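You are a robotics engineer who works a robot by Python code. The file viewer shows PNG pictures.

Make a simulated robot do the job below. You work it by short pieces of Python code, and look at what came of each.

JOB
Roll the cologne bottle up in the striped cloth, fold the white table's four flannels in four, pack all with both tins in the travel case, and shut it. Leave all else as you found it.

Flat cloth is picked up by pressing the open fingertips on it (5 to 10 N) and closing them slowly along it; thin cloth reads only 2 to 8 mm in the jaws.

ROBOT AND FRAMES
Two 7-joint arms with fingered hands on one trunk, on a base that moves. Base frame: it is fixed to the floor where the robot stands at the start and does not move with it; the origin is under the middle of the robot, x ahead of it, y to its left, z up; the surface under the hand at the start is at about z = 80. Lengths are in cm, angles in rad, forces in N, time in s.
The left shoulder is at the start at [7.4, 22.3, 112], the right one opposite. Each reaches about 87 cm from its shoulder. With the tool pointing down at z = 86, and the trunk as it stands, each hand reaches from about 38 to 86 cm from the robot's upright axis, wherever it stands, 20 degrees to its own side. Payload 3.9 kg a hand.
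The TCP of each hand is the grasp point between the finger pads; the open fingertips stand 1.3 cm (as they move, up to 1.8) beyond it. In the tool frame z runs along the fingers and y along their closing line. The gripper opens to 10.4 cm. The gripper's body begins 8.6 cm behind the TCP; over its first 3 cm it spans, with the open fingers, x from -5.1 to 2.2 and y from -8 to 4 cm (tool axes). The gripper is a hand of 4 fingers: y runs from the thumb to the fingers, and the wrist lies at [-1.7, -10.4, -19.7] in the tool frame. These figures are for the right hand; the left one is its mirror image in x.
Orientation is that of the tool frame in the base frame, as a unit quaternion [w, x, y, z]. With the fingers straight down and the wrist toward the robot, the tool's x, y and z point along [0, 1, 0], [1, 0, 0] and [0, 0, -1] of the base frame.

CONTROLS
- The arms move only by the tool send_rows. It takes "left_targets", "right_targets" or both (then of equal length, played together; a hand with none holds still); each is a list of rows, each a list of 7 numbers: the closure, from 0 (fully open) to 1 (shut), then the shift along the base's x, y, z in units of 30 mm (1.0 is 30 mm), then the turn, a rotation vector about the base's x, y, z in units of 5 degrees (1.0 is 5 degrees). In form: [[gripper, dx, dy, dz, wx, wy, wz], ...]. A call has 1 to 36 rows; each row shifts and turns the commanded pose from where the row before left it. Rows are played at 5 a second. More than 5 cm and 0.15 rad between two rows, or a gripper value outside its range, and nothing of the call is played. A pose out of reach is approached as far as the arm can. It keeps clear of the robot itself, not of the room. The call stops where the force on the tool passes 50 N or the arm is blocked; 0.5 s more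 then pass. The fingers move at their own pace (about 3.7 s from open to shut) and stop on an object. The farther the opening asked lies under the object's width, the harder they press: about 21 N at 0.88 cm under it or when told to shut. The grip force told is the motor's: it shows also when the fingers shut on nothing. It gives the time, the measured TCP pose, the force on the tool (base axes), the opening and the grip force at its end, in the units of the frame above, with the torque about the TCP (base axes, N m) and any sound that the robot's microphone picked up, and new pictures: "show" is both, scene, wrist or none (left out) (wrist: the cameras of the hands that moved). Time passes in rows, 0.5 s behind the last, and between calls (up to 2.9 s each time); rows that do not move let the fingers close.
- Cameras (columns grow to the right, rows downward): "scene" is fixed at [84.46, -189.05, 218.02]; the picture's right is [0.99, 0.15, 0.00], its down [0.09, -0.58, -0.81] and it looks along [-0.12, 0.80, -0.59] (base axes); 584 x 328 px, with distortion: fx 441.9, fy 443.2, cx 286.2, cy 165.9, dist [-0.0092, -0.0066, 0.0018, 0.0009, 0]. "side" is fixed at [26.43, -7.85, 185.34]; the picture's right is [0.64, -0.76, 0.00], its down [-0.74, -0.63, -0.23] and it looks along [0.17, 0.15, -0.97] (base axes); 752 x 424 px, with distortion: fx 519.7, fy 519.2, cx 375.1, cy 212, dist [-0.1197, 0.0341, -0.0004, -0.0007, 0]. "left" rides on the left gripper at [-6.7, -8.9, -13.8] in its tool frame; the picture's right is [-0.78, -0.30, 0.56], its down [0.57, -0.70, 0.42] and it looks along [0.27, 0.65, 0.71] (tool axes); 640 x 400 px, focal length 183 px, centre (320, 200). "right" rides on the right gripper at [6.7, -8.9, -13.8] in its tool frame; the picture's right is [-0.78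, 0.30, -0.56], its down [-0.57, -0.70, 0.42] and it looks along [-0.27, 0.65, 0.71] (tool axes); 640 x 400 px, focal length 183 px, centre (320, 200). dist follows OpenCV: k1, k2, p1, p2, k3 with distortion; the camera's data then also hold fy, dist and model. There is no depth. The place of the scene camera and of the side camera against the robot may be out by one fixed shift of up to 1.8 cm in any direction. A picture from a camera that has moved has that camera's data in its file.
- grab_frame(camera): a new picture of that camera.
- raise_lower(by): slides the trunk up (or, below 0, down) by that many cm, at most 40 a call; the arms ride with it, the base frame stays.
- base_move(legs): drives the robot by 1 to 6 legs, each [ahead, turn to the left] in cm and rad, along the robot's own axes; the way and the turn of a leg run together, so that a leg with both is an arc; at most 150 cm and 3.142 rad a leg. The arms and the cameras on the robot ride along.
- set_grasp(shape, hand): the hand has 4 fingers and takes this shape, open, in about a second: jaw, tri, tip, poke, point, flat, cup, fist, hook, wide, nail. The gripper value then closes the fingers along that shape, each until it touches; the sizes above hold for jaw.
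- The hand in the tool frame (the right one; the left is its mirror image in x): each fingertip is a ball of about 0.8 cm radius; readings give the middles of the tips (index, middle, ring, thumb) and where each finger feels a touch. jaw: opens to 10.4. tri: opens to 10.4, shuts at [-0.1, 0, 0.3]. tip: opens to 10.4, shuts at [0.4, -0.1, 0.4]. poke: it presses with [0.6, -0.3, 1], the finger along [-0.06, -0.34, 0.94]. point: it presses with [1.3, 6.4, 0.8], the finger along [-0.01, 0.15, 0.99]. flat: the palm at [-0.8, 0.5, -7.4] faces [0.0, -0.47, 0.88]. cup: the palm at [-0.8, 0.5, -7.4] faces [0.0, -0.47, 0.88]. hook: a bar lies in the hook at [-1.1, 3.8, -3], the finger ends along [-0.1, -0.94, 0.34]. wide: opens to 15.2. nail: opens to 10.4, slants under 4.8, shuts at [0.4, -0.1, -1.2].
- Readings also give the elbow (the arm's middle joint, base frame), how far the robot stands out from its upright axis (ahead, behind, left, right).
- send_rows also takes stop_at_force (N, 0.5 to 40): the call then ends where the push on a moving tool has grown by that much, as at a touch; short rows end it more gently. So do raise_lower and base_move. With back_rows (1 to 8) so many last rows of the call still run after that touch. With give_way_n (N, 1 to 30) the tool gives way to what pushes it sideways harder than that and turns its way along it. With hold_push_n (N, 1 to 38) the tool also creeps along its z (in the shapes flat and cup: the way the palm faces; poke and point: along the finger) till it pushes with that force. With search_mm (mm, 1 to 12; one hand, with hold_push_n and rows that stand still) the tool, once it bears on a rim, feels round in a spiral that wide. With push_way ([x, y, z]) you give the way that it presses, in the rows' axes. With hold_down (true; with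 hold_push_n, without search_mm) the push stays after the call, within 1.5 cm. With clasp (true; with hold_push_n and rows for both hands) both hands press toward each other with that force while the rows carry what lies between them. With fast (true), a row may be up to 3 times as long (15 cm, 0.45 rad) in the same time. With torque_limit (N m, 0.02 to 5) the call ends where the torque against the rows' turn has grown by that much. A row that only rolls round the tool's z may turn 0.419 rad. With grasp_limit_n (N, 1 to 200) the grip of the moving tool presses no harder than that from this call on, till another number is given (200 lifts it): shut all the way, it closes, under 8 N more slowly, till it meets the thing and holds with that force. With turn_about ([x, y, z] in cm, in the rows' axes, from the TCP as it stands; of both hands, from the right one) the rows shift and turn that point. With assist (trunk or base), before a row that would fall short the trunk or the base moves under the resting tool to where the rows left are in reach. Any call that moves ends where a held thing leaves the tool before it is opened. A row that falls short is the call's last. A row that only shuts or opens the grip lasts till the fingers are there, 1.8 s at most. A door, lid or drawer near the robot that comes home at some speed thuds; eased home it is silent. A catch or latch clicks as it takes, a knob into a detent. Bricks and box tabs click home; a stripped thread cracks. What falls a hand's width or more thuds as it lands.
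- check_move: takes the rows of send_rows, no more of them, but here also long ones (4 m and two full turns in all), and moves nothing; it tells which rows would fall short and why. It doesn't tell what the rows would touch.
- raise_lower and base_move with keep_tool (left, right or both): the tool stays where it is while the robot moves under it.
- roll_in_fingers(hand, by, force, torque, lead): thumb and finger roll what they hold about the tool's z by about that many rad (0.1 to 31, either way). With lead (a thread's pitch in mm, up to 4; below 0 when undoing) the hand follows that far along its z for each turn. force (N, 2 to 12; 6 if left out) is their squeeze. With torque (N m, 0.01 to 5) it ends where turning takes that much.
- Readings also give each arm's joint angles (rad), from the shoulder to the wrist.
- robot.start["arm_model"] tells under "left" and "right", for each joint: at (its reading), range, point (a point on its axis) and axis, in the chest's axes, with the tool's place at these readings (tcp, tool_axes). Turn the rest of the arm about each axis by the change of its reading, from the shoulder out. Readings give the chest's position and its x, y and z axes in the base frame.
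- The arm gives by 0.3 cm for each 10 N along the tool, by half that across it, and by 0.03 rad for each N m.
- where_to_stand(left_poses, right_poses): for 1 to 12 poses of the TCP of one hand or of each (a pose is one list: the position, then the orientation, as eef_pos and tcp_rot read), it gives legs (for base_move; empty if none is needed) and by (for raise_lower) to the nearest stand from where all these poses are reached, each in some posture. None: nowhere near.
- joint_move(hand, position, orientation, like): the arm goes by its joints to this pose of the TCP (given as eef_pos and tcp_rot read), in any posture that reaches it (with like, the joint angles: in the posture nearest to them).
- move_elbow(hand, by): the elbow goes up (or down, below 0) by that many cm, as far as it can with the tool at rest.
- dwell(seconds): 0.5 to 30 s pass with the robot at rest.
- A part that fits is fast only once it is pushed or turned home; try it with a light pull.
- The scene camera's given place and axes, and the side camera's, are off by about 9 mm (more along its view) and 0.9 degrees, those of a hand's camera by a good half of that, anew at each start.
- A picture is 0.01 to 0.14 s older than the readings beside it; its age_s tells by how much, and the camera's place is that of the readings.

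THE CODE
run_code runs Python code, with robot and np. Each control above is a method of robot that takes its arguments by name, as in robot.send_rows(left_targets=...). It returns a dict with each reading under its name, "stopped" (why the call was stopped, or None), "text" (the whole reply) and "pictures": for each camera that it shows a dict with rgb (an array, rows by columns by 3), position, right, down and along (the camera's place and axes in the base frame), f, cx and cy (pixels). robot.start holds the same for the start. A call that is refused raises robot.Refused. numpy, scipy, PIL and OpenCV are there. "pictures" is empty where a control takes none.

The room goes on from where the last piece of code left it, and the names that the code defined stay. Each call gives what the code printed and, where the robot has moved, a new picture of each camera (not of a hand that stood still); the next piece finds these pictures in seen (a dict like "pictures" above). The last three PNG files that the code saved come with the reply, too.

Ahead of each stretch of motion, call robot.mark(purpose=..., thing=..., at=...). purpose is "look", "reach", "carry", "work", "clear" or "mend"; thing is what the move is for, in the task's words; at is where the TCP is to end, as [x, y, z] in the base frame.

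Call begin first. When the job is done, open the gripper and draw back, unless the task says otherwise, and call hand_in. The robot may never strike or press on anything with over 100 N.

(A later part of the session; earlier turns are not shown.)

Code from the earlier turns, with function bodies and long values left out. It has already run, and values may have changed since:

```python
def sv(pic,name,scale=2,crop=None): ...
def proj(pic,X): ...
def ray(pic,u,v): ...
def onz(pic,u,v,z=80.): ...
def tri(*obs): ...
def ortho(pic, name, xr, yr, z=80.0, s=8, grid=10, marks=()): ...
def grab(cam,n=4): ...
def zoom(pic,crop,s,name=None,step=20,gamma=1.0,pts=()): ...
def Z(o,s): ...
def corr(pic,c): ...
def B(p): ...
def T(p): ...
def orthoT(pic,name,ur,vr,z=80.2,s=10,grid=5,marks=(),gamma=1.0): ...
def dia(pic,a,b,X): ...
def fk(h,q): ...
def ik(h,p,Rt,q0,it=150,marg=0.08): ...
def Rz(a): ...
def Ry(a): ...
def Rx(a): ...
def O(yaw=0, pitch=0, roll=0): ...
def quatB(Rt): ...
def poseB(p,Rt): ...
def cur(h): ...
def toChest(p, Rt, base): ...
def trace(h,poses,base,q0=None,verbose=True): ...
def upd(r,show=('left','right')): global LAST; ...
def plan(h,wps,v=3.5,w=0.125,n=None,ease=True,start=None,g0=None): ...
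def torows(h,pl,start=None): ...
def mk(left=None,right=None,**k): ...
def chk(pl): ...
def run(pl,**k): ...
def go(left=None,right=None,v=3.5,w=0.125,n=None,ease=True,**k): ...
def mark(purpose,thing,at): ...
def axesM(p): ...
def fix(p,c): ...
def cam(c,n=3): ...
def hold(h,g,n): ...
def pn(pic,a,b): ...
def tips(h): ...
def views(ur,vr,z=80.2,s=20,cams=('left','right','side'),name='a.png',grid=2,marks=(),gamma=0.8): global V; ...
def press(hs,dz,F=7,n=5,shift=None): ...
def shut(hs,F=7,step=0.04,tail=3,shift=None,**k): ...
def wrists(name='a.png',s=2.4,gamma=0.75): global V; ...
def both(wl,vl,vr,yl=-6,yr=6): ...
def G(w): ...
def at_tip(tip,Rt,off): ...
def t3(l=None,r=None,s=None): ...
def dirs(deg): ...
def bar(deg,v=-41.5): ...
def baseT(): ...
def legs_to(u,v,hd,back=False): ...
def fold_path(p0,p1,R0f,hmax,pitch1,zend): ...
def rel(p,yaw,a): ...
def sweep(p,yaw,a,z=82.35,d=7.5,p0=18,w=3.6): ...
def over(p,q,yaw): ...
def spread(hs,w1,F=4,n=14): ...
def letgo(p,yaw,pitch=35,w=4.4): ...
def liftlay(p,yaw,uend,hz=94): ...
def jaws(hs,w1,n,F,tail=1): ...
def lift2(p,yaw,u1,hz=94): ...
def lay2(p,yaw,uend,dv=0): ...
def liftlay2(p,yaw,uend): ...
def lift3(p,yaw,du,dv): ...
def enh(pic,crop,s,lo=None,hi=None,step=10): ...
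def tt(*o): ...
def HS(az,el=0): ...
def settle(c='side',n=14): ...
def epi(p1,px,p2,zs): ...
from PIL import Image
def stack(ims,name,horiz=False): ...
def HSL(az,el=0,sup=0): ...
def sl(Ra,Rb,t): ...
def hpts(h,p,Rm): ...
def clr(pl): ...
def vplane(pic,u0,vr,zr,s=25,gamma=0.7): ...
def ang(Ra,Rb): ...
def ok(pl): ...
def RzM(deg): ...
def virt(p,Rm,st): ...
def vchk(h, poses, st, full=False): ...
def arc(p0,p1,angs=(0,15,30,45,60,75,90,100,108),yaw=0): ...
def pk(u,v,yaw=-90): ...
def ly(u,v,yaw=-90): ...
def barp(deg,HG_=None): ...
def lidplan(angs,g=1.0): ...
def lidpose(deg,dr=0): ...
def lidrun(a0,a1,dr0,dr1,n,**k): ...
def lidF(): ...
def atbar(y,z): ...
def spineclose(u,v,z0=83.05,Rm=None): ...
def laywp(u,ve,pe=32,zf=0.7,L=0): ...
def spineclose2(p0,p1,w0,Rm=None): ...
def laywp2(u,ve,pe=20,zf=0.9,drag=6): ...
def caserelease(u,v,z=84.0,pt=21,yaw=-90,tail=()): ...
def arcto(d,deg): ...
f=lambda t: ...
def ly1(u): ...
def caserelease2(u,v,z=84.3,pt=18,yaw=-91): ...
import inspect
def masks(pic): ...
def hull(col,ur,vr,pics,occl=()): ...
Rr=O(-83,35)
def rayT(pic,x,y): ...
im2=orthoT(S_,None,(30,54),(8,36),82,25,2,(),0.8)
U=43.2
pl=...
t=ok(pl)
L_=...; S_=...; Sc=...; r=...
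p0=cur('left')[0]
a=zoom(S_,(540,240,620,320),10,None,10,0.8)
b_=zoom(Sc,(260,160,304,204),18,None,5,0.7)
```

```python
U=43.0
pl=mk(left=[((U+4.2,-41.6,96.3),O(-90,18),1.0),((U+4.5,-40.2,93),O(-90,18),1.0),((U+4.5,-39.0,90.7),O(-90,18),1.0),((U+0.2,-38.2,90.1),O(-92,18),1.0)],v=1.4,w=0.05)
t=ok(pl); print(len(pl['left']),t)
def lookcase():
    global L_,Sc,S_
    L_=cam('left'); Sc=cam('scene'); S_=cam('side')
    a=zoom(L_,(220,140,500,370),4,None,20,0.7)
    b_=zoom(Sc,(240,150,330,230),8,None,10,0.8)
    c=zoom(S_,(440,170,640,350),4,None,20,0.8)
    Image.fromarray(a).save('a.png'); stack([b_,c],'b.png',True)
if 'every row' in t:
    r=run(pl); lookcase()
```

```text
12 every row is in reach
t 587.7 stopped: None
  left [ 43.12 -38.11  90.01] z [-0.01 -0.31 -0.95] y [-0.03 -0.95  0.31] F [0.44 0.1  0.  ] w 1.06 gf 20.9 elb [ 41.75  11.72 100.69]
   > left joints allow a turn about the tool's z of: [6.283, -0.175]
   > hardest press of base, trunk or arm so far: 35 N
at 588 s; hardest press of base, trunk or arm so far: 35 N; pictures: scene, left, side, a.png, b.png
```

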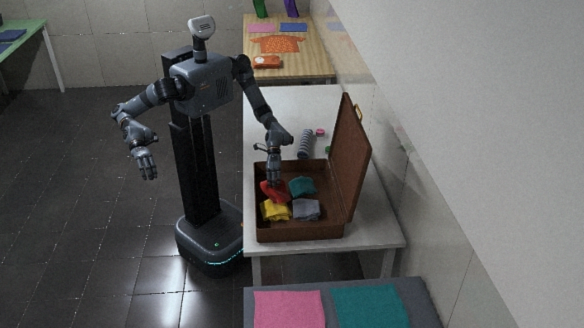

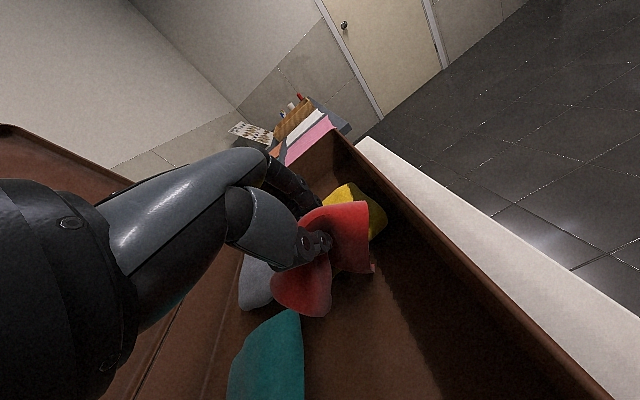

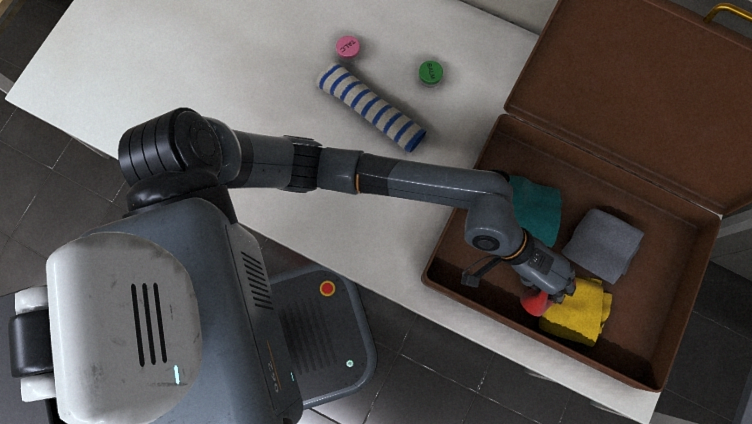

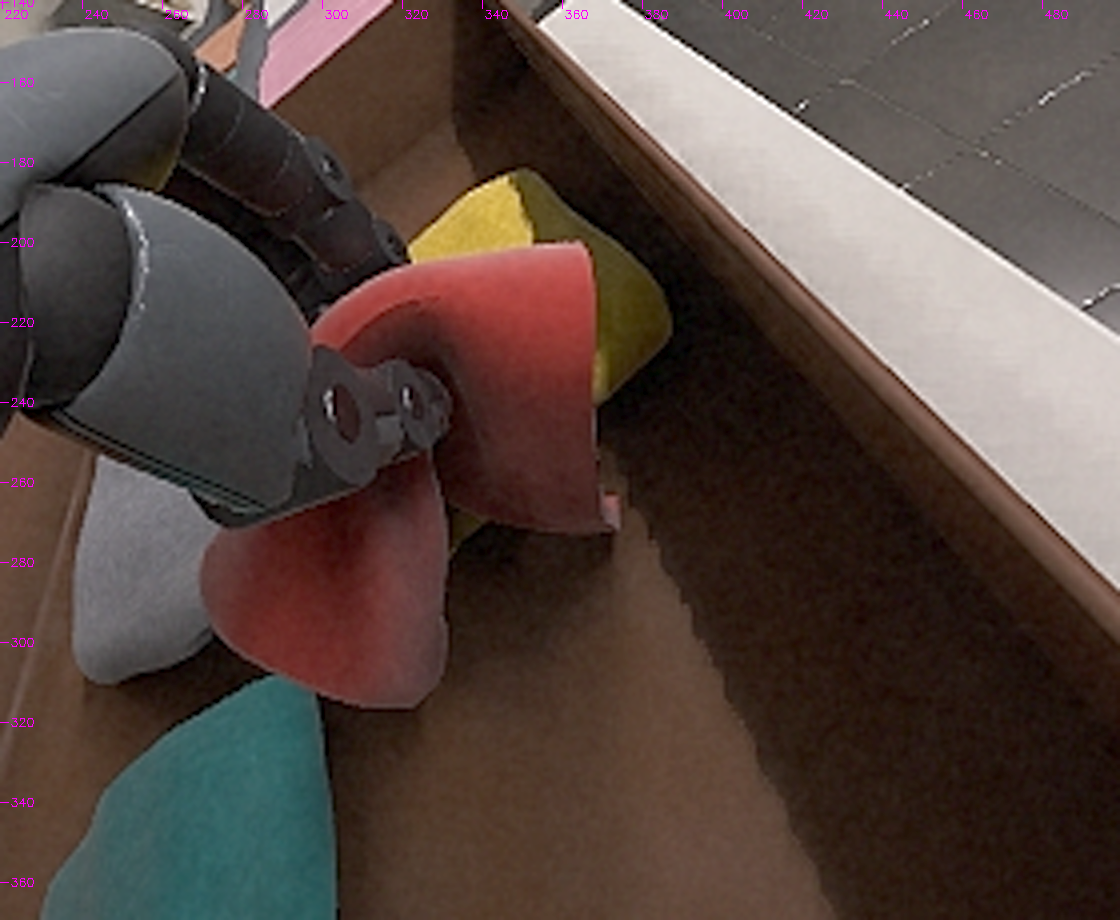

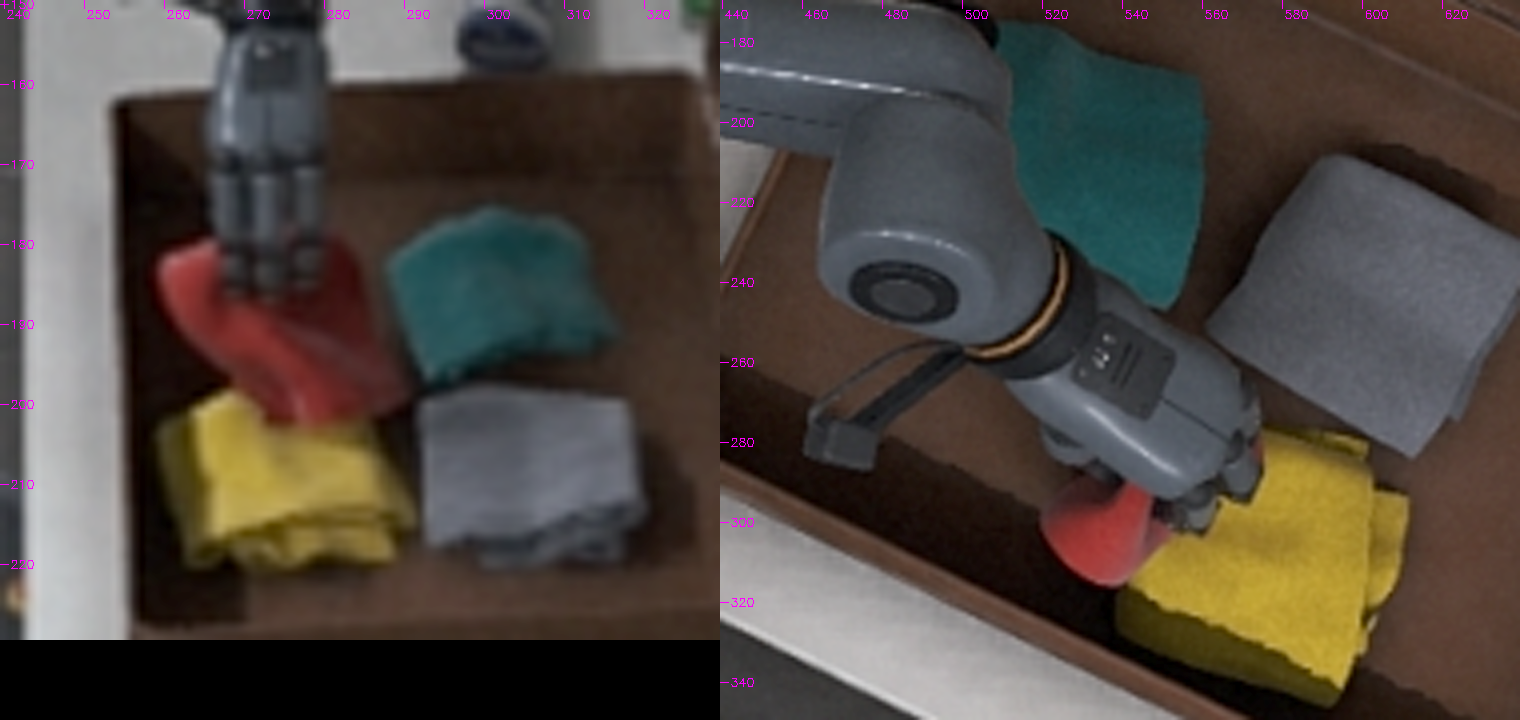

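```python
p0=cur('left')[0]
for nm,(x,y) in dict(near=(373,272),near_tip=(372,263),edge1=(350,271),edge2=(330,260),far=(330,297),far2=(322,316)).items():
    p,d=rayT(L_,x,y)
    print(nm,[np.round(p+d*(zz-p[2])/d[2]-p0*[1,1,0],1) for zz in (80.8,82,84)])
for nm,o in dict(far=((L_,330,297),(Sc,290,198)),far2=((L_,322,316),(Sc,288,194)),nearside=((L_,367,230),(S_,520,301))).items():
    X,e=tt(*o); print(nm,np.round(X,1),'rel',np.round(X-p0,1),np.round(e,2))
a=zoom(L_,(300,230,400,330),9,None,10,0.55); b_=zoom(Sc,(254,172,298,216),18,None,5,0.7)
stack([a,b_],'a.png',True)
```

```text
near [array([-0.7, -0. , 80.8]), array([-1. ,  0.8, 82. ]), array([-1.6,  2.1, 84. ])]
near_tip [array([-1. , -1.1, 80.8]), array([-1.3, -0.2, 82. ]), array([-1.8,  1.2, 84. ])]
edge1 [array([ 2. , -1.7, 80.8]), array([ 1.5, -0.8, 82. ]), array([ 0.7,  0.7, 84. ])]
edge2 [array([ 4.5, -5. , 80.8]), array([ 3.9, -3.9, 82. ]), array([ 2.8, -2.1, 84. ])]
far [array([ 5.6,  0. , 80.8]), array([ 4.9,  0.8, 82. ]), array([ 3.7,  2.2, 84. ])]
far2 [array([ 7.2,  1.6, 80.8]), array([ 6.4,  2.3, 82. ]), array([ 5. ,  3.5, 84. ])]
far [ 51.1 -38.6  80.1] rel [ 8.  -0.5 -9.9] [1.74 1.74]
far2 [ 51.1 -36.3  81.1] rel [ 8.   1.8 -8.9] [0.9 0.9]
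nearside [ 39.2 -34.7  90.4] rel [-3.9  3.4  0.4] [0.25 0.25]
at 588 s; hardest press of base, trunk or arm so far: 35 N; pictures: a.png
```

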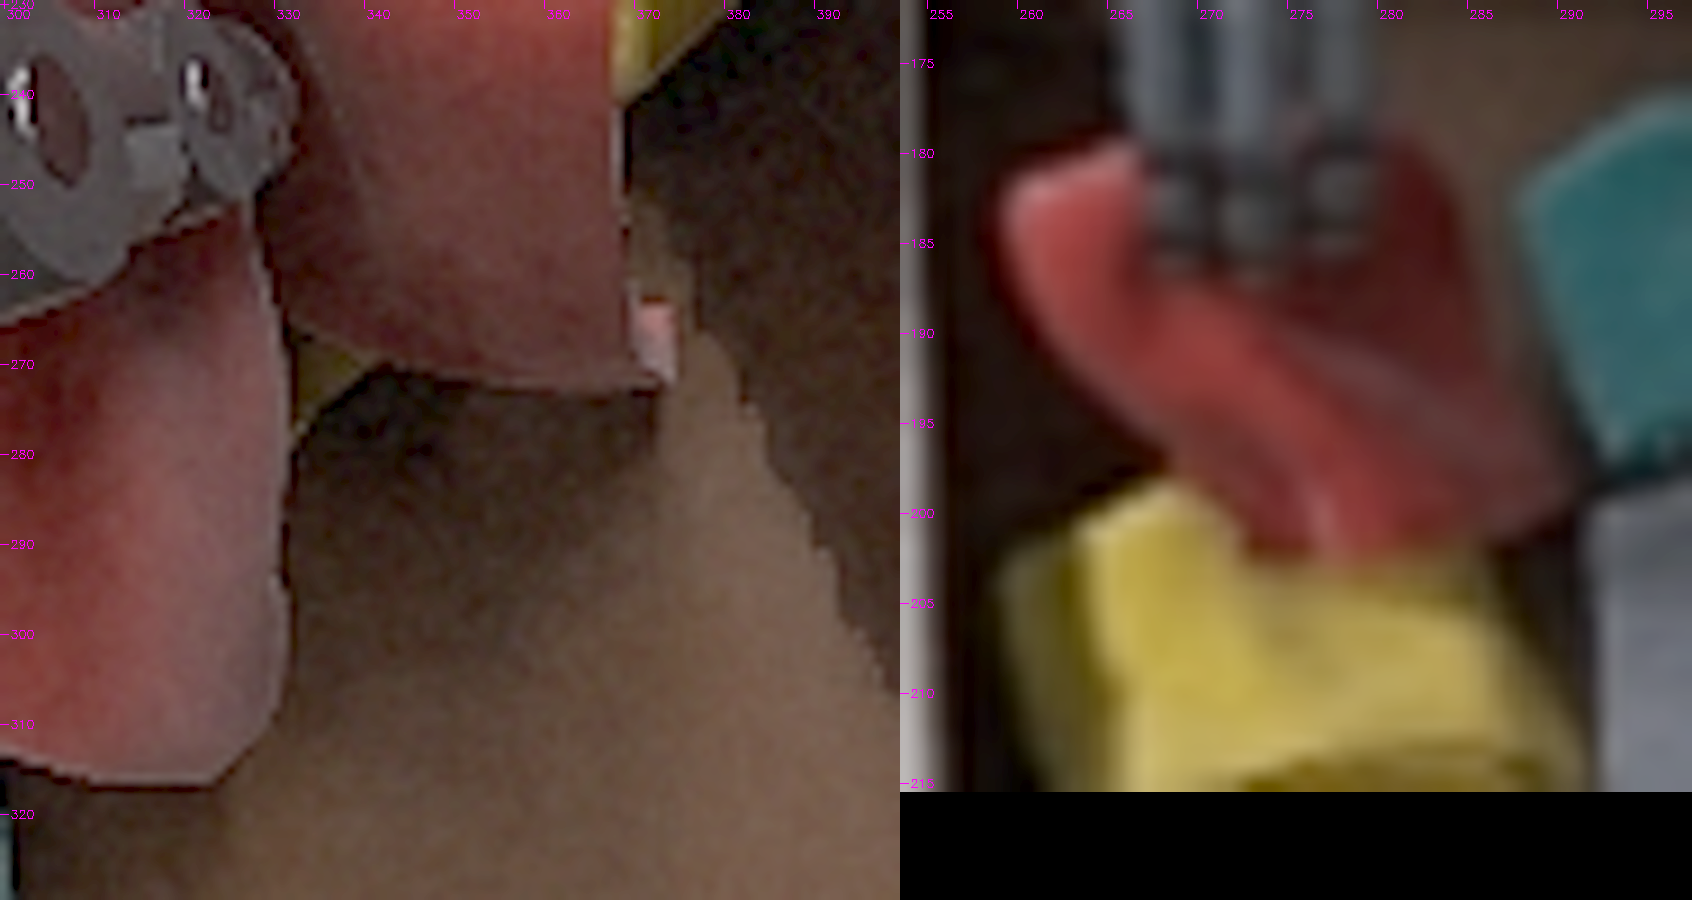

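```python
pl=mk(left=[((43.6,-35.5,89.6),O(-92,18),1.0),((44.2,-31.8,88.0),O(-91,18),1.0)],v=1.2,w=0.05)
t=ok(pl); print(len(pl['left']),t)
if 'every row' in t:
    r=run(pl); lookcase()
```

```text
8 every row is in reach
t 589.6 stopped: None
  left [ 44.28 -31.83  88.1 ] z [-0.01 -0.31 -0.95] y [-0.02 -0.95  0.31] F [ 0.1  -0.02 -0.2 ] w 1.06 gf 21.1 elb [41.63 18.04 99.7 ]
   > left joints allow a turn about the tool's z of: [5.585, -0.349]
   > hardest press of base, trunk or arm so far: 35 N
at 590 s; hardest press of base, trunk or arm so far: 35 N; pictures: scene, left, side, a.png, b.png
```

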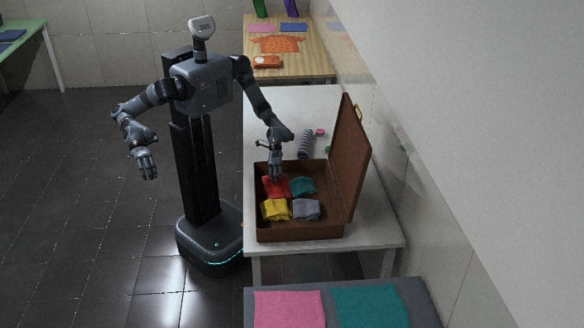

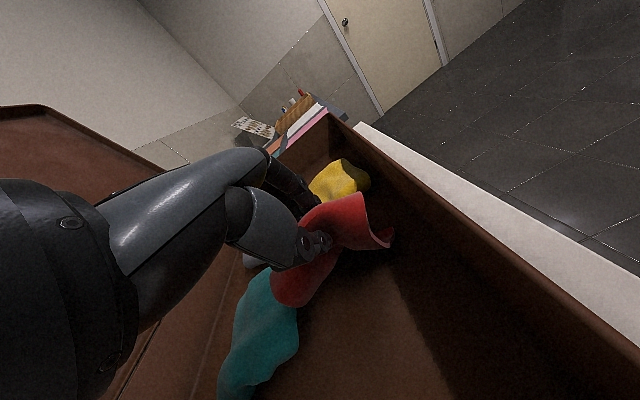

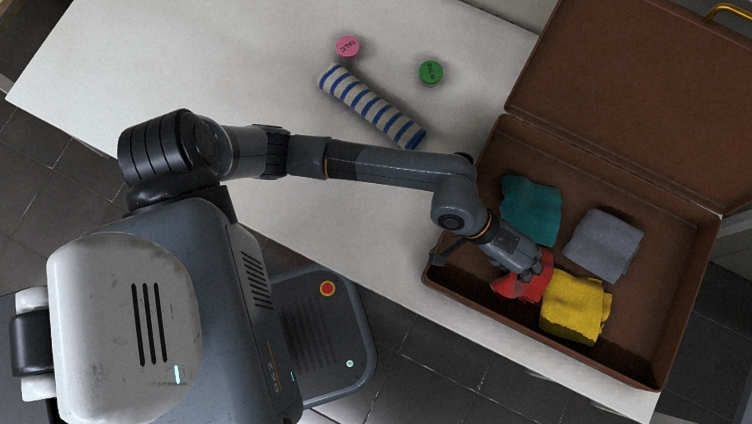

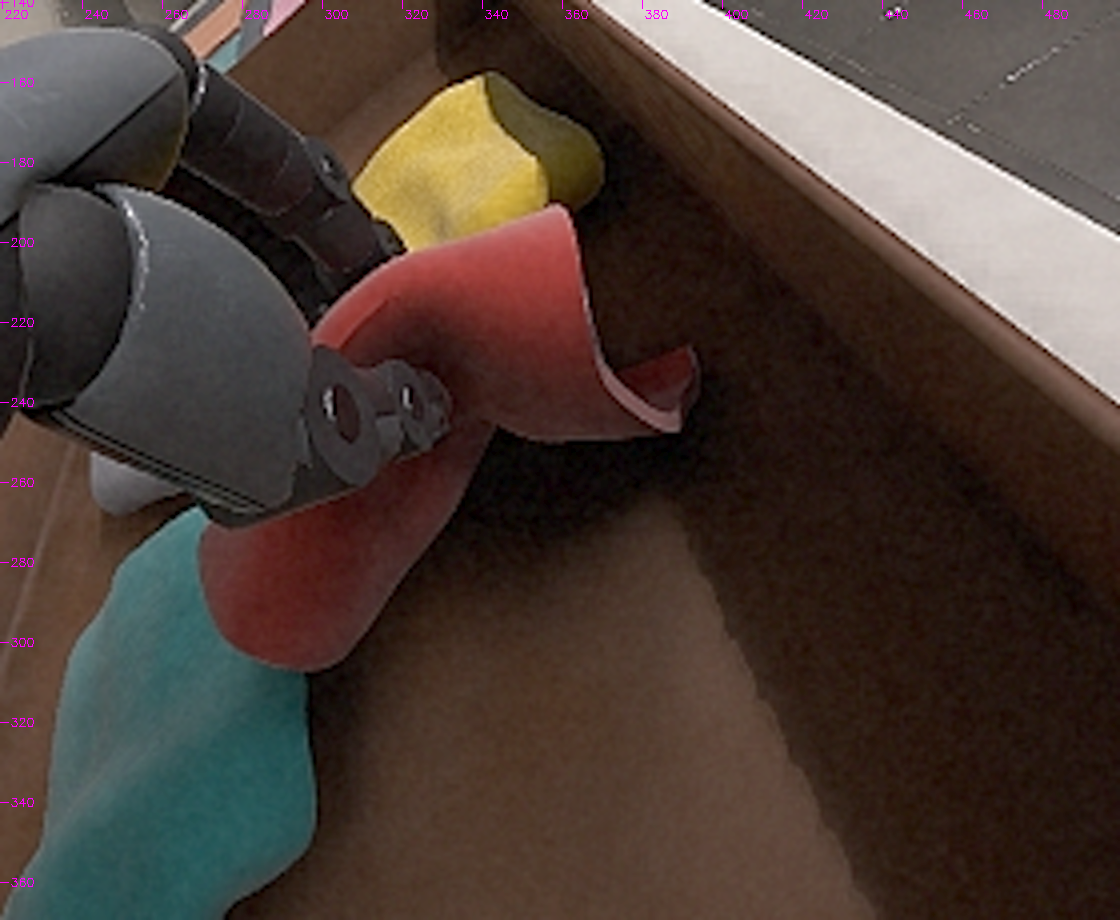

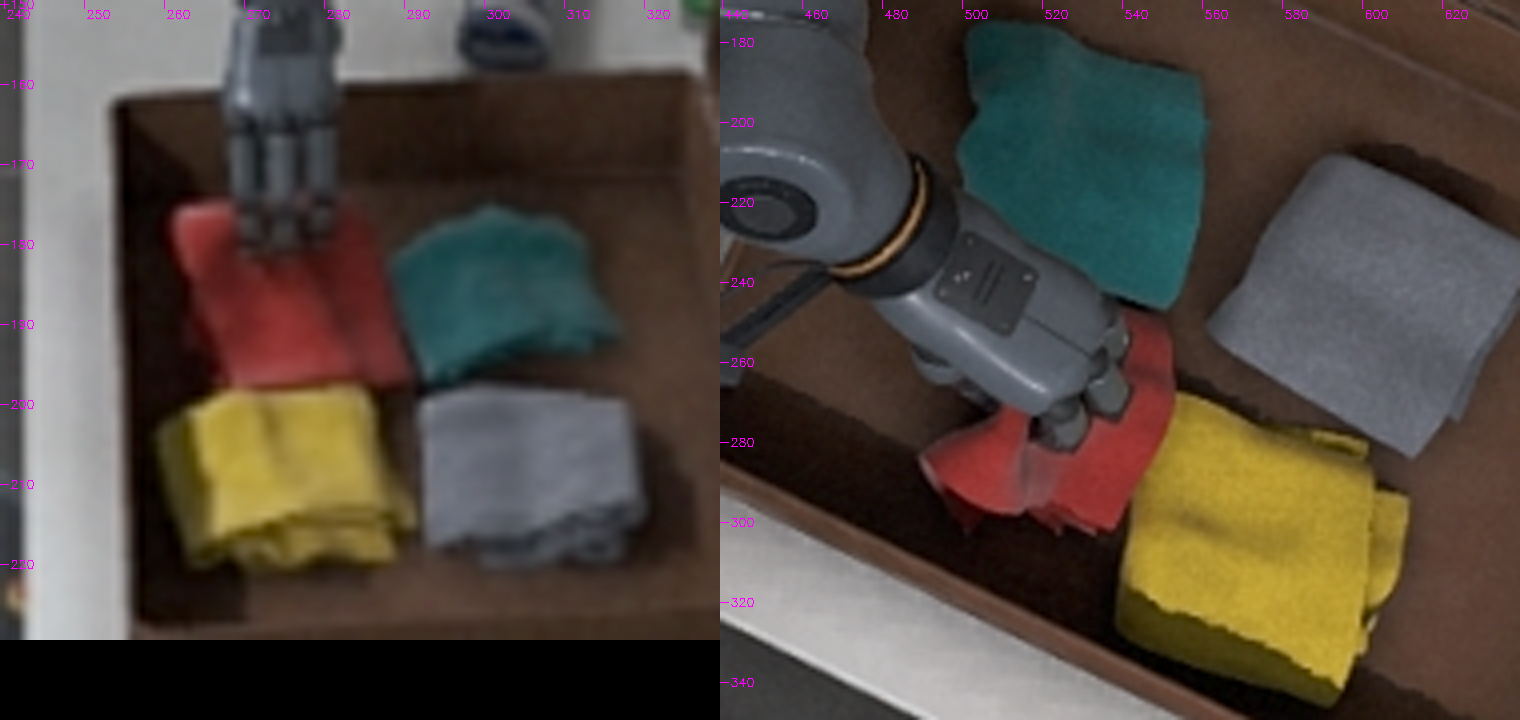

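```python
im=orthoT(S_,None,(34,56),(-46,-22),81.2,36,2,(),0.6)
a=zoom(S_,(480,240,570,320),10,None,10,0.6)
stack([im,a],'a.png',True)
a=zoom(L_,(320,180,410,270),9,None,10,0.5); b_=zoom(Sc,(254,168,298,212),18,None,5,0.6)
stack([a,b_],'b.png',True)
for nm,o in dict(c1=((L_,392.5,226),(S_,501,301.5)),c2=((L_,389,247),(S_,490,283.5)),top=((L_,360,191),(S_,515,297))).items():
    X,e=tt(*o); print(nm,np.round(X,1),np.round(e,2))
```

```text
c1 [ 38.9 -33.1  82.5] [0.21 0.21]
c2 [ 40.4 -29.2  85. ] [0.57 0.57]
top [ 39.7 -34.1  87.8] [0.53 0.53]
at 590 s; hardest press of base, trunk or arm so far: 35 N; pictures: a.png, b.png
```

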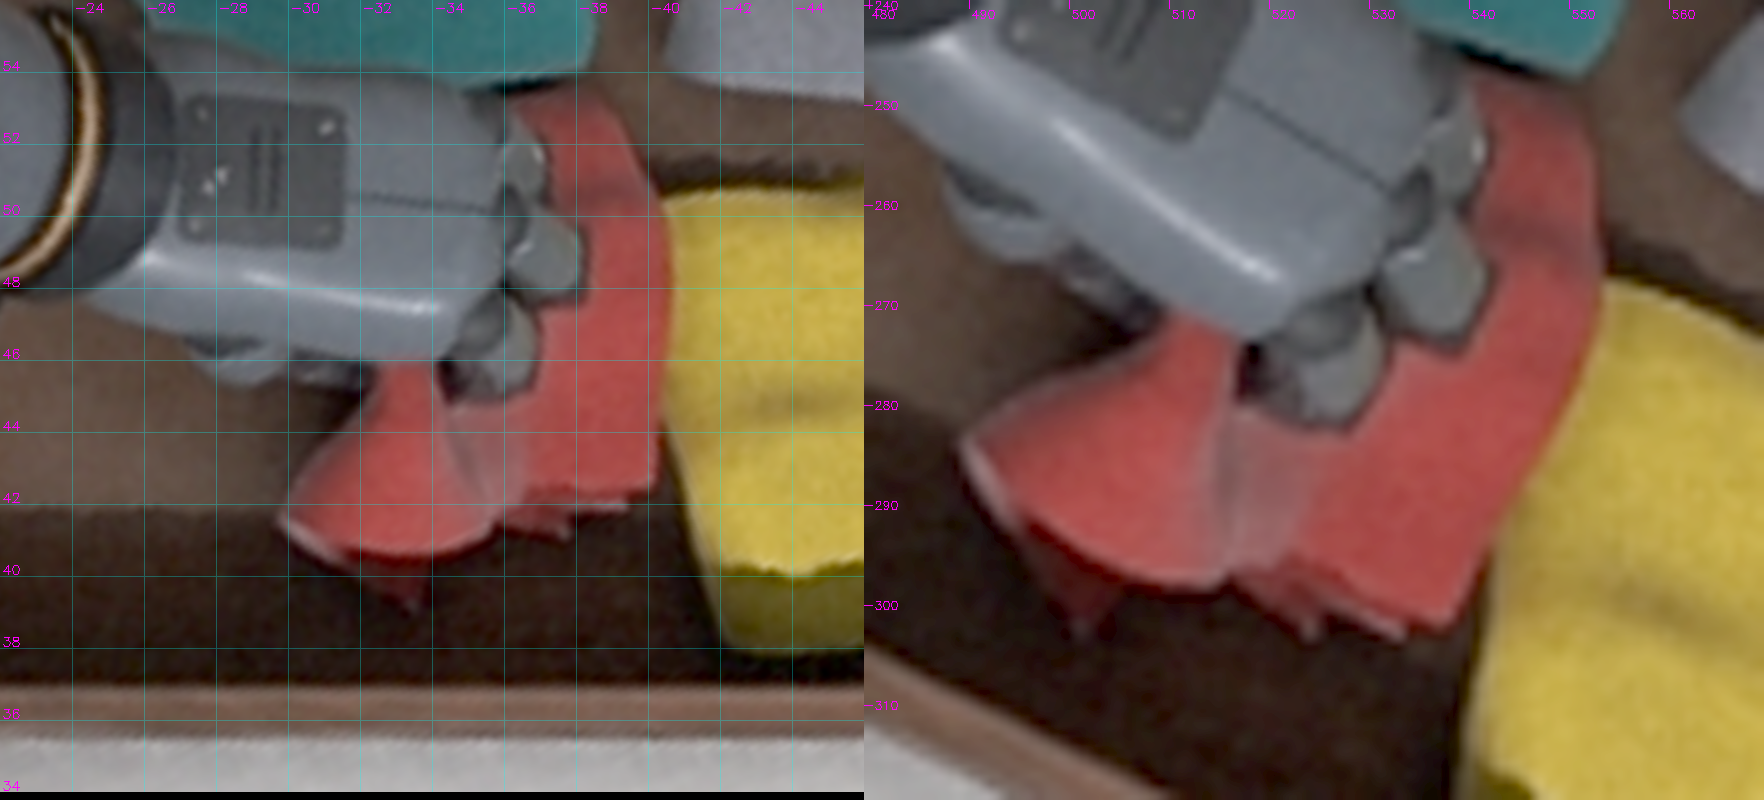

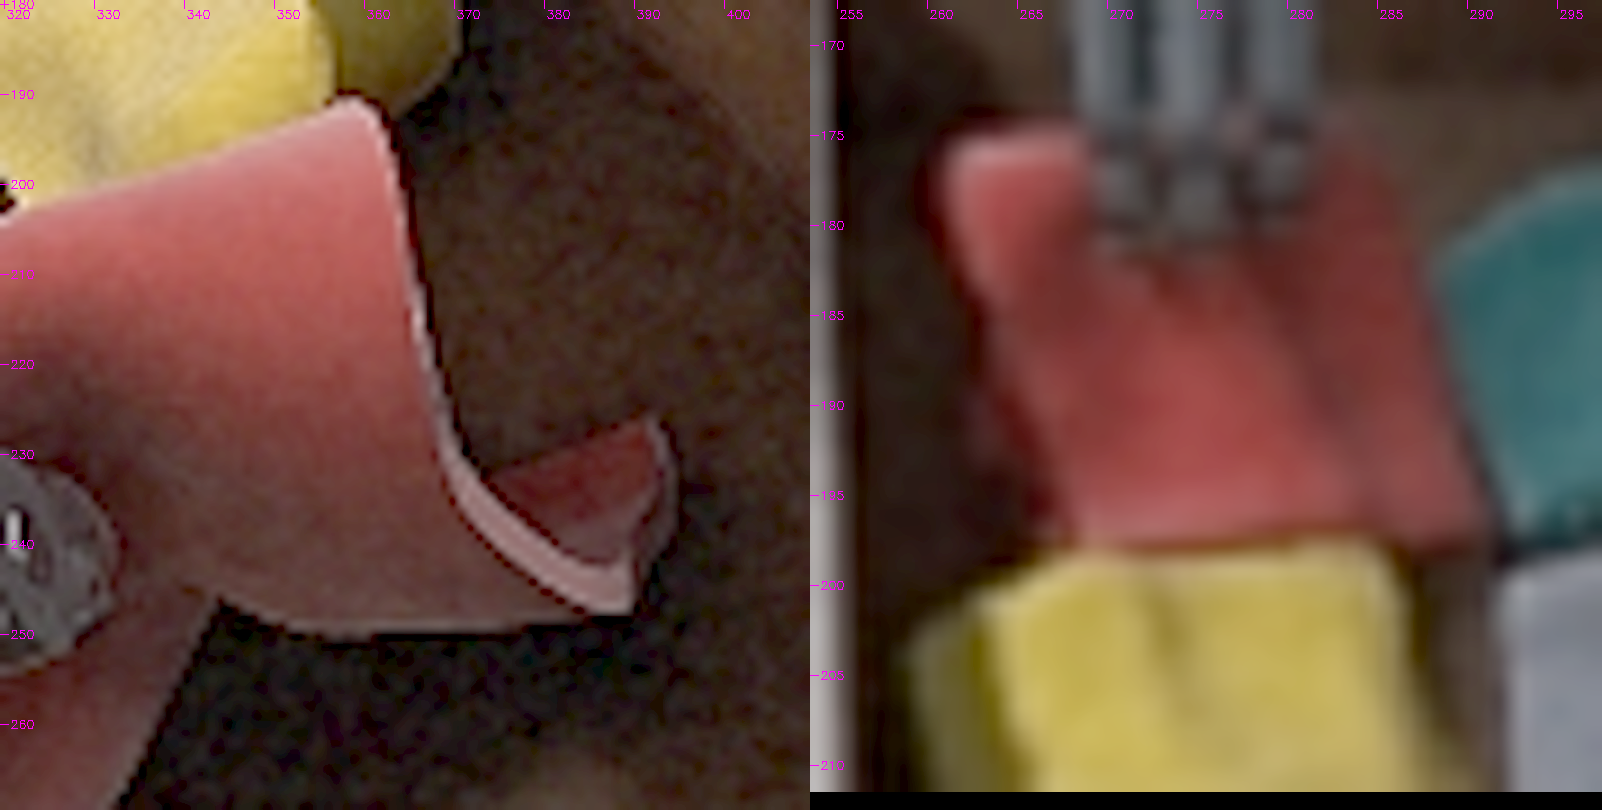

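```python
pl=mk(left=[((44.2,-31.6,86.5),O(-84,19),1.0),((44.2,-31.3,84.9),O(-79,20),1.0)],v=1.0,w=0.045)
t=ok(pl); print(len(pl['left']),t)
def lookred():
    global L_,Sc,S_
    L_=cam('left'); Sc=cam('scene'); S_=cam('side')
    im=orthoT(S_,None,(34,56),(-46,-18),81.5,30,2,(),0.6)
    b_=zoom(Sc,(254,164,298,208),15,None,5,0.6)
    stack([im,b_],'a.png',True)
    zoom(L_,(240,150,440,330),5,'b.png',20,0.55)
if 'every row' in t:
    r=run(pl); lookred()
```

```text
7 every row is in reach
t 591.6 stopped: None
  left [ 44.2  -31.24  84.91] z [ 0.07 -0.33 -0.94] y [ 0.19 -0.92  0.34] F [0.12 0.07 0.  ] w 1.09 gf 21.0 elb [34.71 18.86 97.68]
   > left joints allow a turn about the tool's z of: [5.934, 0.0]
   > hardest press of base, trunk or arm so far: 35 N
at 593 s; hardest press of base, trunk or arm so far: 35 N; pictures: scene, left, side, a.png, b.png
```

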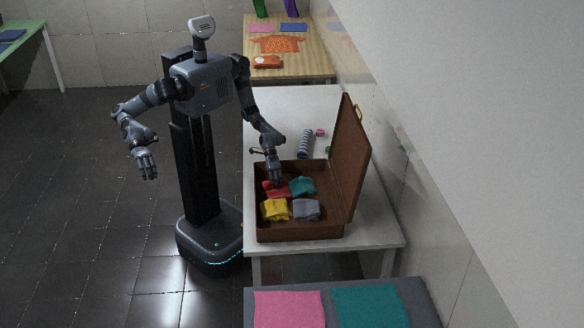

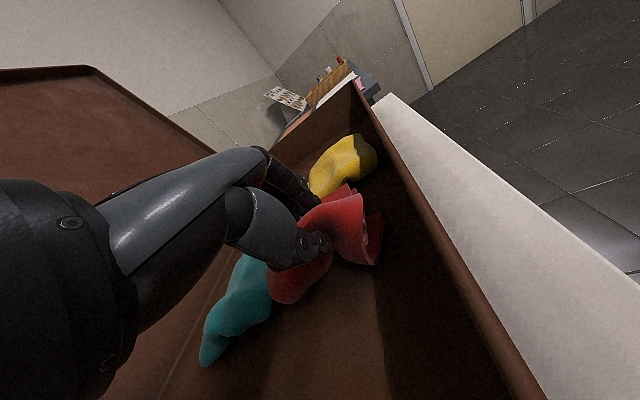

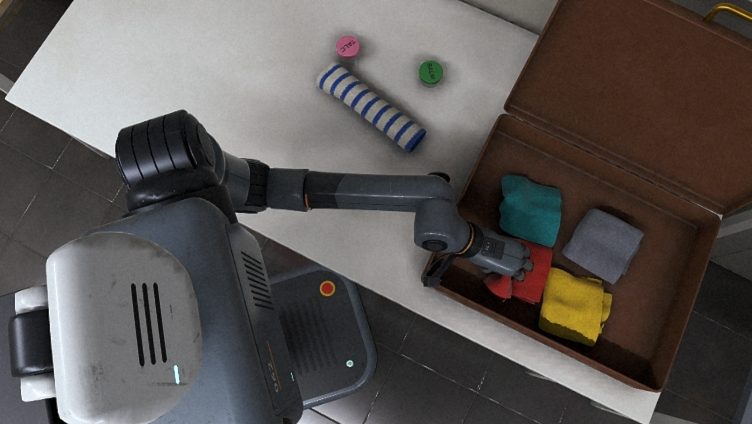

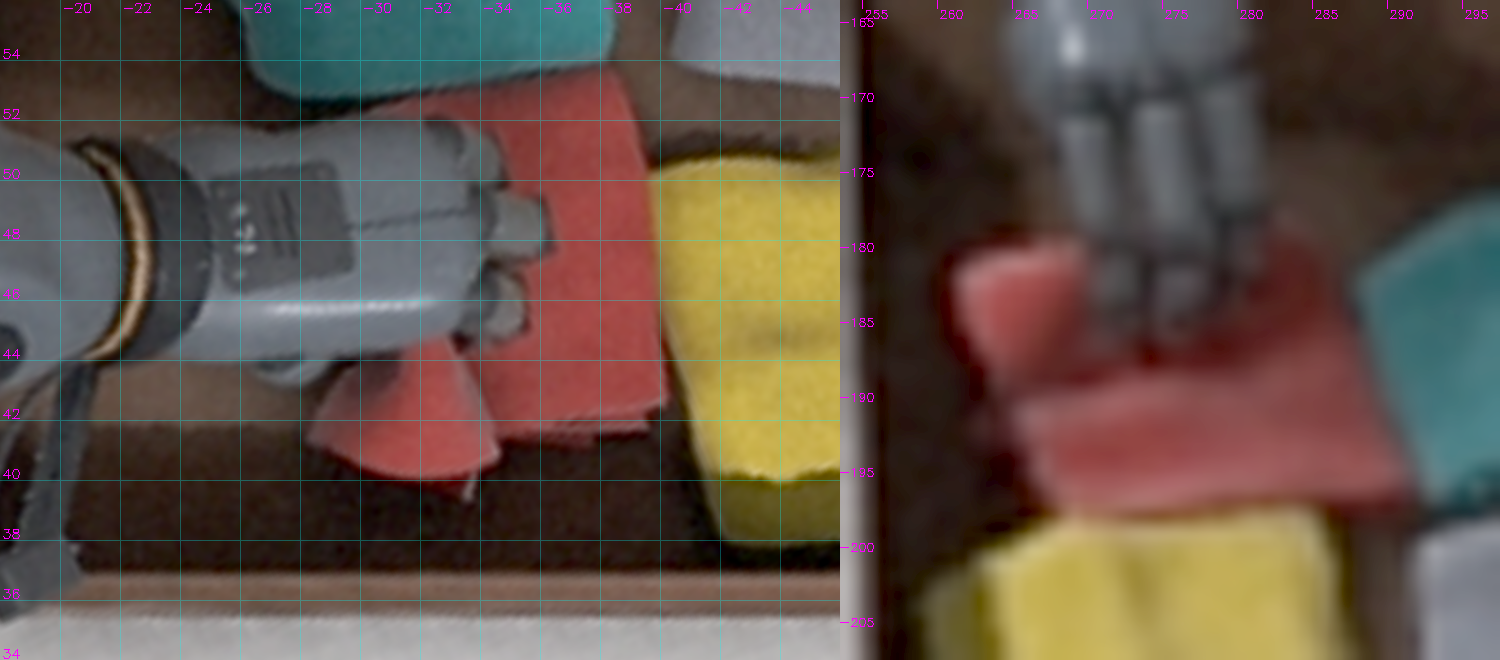

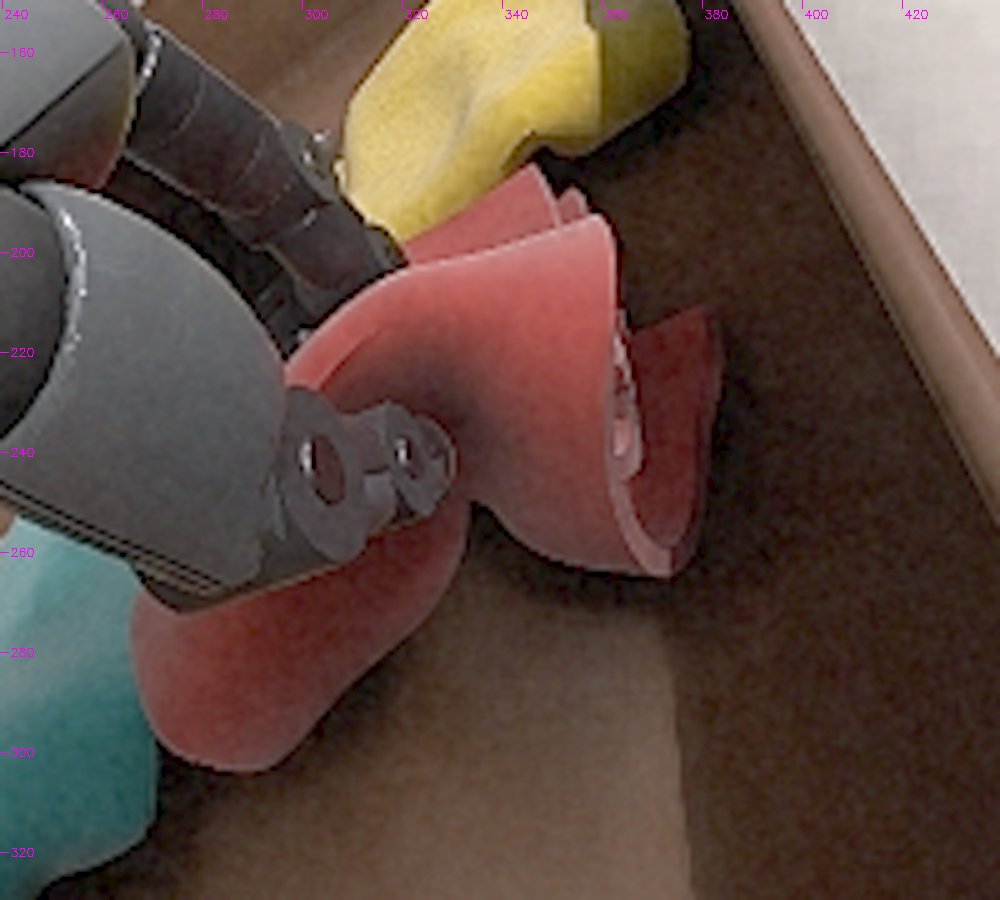

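```python
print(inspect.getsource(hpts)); print(HS, HSL)
# thumb silhouette points from the wrist view, taken on the plane tool x=0
p0,R0=cur('left')
for nm,(x,y) in dict(tip=(331,241),k1=(321,253),k2=(309,263),k3=(278,272),k4=(262,266)).items():
    p,d=rayT(L_,x,y); pt=R0.T@(p-p0); dt=R0.T@d
    print(nm,[np.round(pt+dt*(xx-pt[0])/dt[0],1) for xx in (-1,0,1)])
```

```text
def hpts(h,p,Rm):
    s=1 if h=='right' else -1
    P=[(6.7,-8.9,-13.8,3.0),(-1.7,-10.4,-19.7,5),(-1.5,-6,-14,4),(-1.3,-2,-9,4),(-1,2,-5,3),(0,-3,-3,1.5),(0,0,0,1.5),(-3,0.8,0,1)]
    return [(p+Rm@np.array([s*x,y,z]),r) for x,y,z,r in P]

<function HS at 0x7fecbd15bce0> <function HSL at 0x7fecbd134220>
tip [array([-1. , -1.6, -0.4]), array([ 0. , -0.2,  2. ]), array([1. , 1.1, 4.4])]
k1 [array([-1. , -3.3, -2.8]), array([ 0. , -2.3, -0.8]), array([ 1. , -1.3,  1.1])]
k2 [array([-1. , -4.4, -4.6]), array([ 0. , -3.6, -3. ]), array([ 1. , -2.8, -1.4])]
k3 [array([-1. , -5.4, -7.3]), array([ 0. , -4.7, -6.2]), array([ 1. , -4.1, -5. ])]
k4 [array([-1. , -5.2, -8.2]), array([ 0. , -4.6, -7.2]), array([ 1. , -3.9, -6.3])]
at 593 s; hardest press of base, trunk or arm so far: 35 N; pictures: none, as the robot has not moved
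```

```python
pl=mk(left=[((44.3,-29.3,84.5),O(-89,19),1.0),((44.3,-26.9,84.2),O(-101,18),1.0)],v=0.8,w=0.05)
t=ok(pl); print(len(pl['left']),t)
if 'every row' in t:
    r=run(pl); lookred()
```

```text
10 every row is in reach
t 596.2 stopped: None
  left [ 44.34 -27.    84.16] z [-0.06 -0.3  -0.95] y [-0.18 -0.93  0.31] F [ 0.13 -0.34  0.  ] w 1.06 gf 21.2 elb [41.04 21.69 99.57]
   > left joints allow a turn about the tool's z of: [5.236, -0.698]
   > hardest press of base, trunk or arm so far: 35 N
at 596 s; hardest press of base, trunk or arm so far: 35 N; pictures: scene, left, side, a.png, b.png
```

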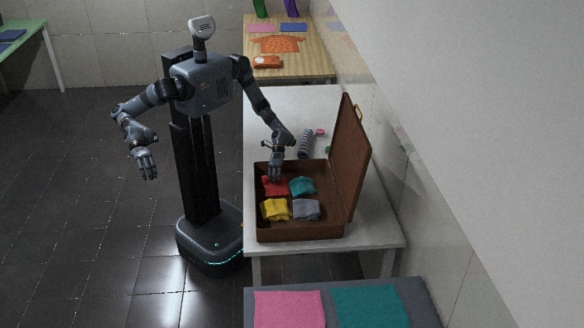

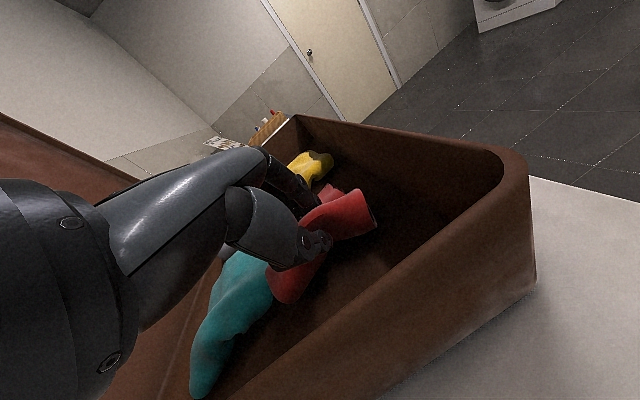

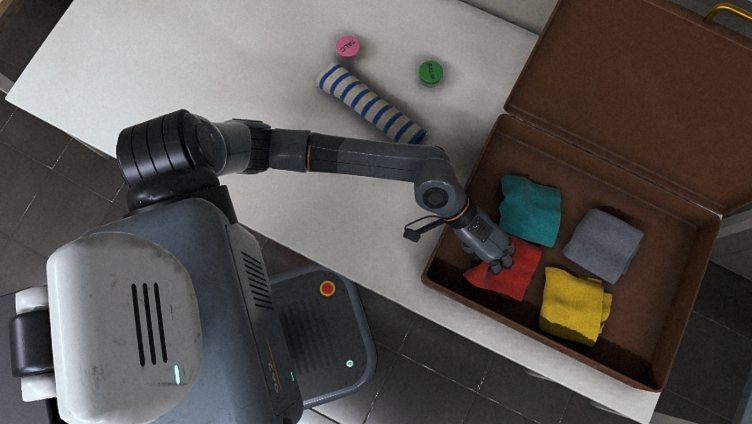

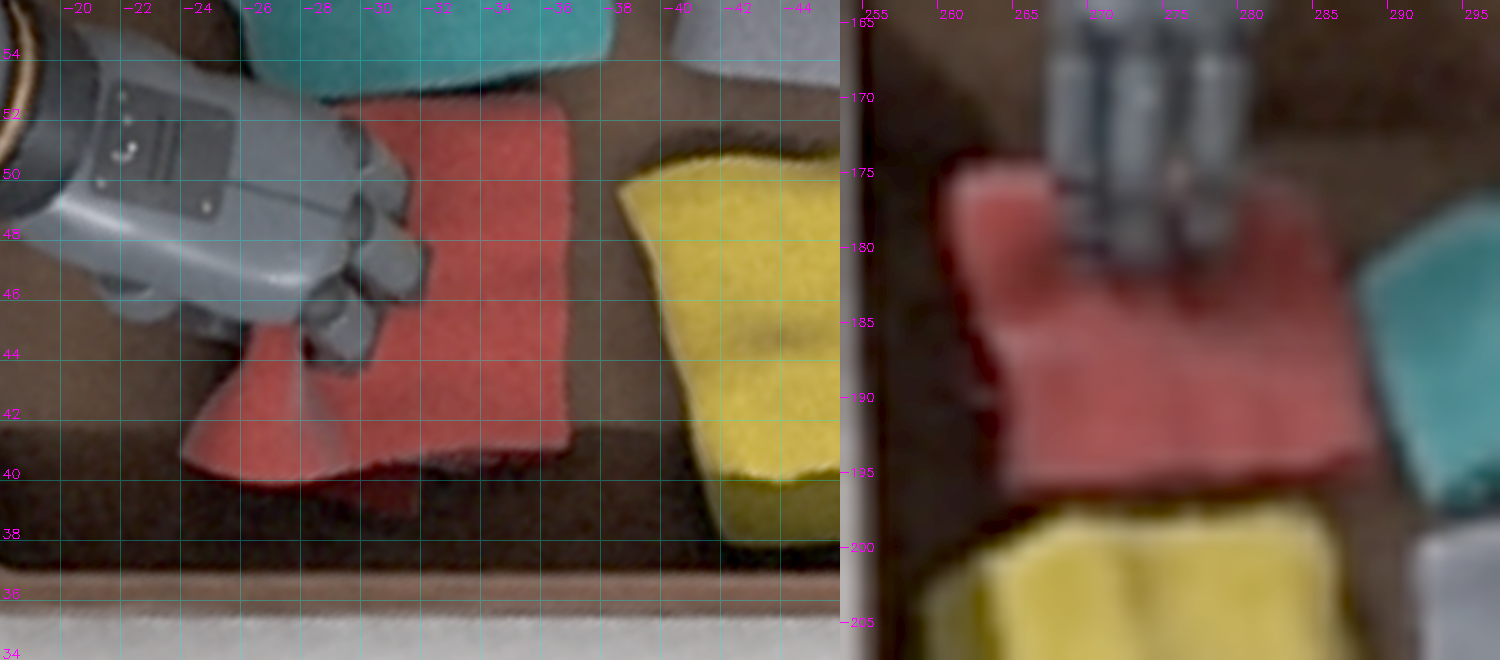

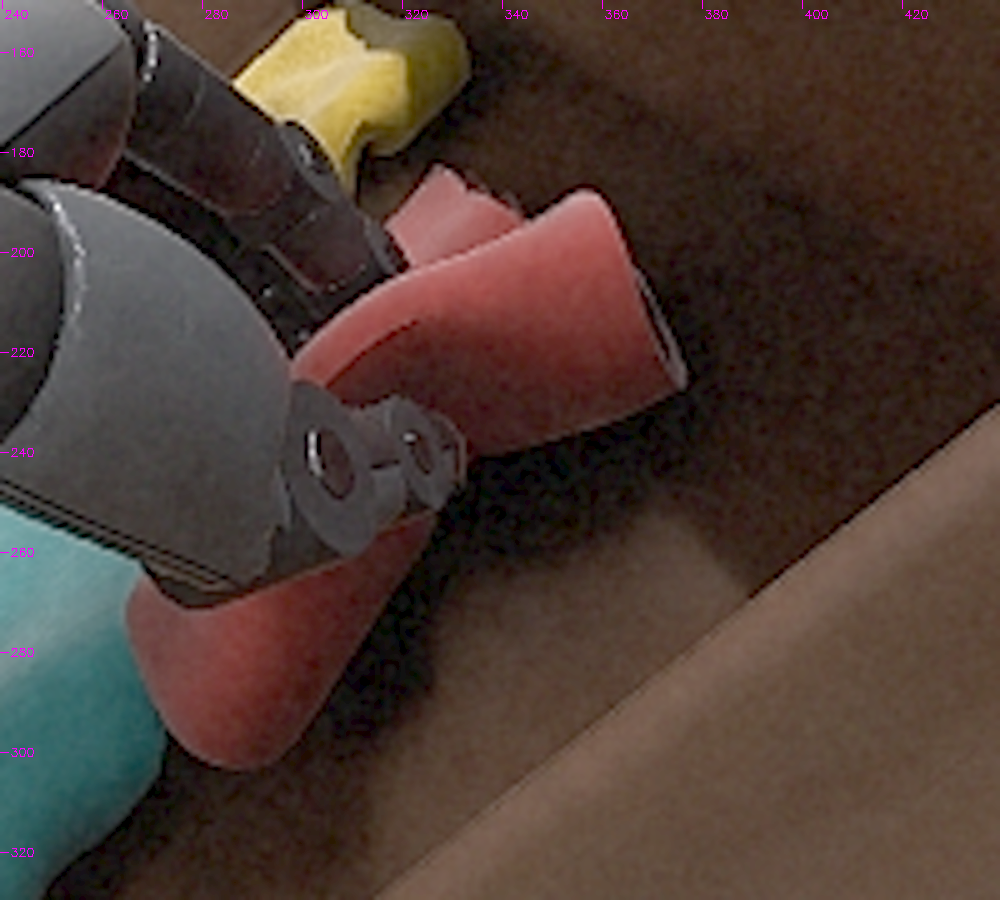

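```python
u,v=44.3,-27.0
seq=[(0,84.1,18,1.6),(0.1,83.9,17.5,2.3),(0.3,83.7,17,2.9),(0.6,83.4,16,3.5),(1.1,83.2,15,4.1),(1.7,83.1,14,4.5),(2.2,83.3,14,4.6),(2.6,84.2,14,4.6),(2.8,85.6,14,4.6),(3.0,87.8,14,4.6),(3.2,90.5,14,4.6),(3.6,93.3,14,4.6),(4.6,96,14,4.6)]
pl={'left':[(np.array((u+0.19*d,v+0.98*d,z)),O(-101,pt),G(w)) for d,z,pt,w in seq]}
t=ok(pl); print(t)
if 'every row' in t:
    mark('clear','red flannel',pl['left'][-1][0])
    r=run(pl); settle('side',6); lookred()
```

```text
every row is in reach
t 599.4 stopped: None
  left [ 45.11 -22.43  95.95] z [-0.04 -0.24 -0.97] y [-0.19 -0.95  0.24] F [-0.29  0.07  0.1 ] w 4.45 gf 0.1 elb [ 44.71  24.19 101.99]
   > left joints allow a turn about the tool's z of: [6.283, -0.524]
   > hardest press of base, trunk or arm so far: 35 N
settle 0 5.1
at 599 s; hardest press of base, trunk or arm so far: 35 N; pictures: scene, left, side, a.png, b.png
```

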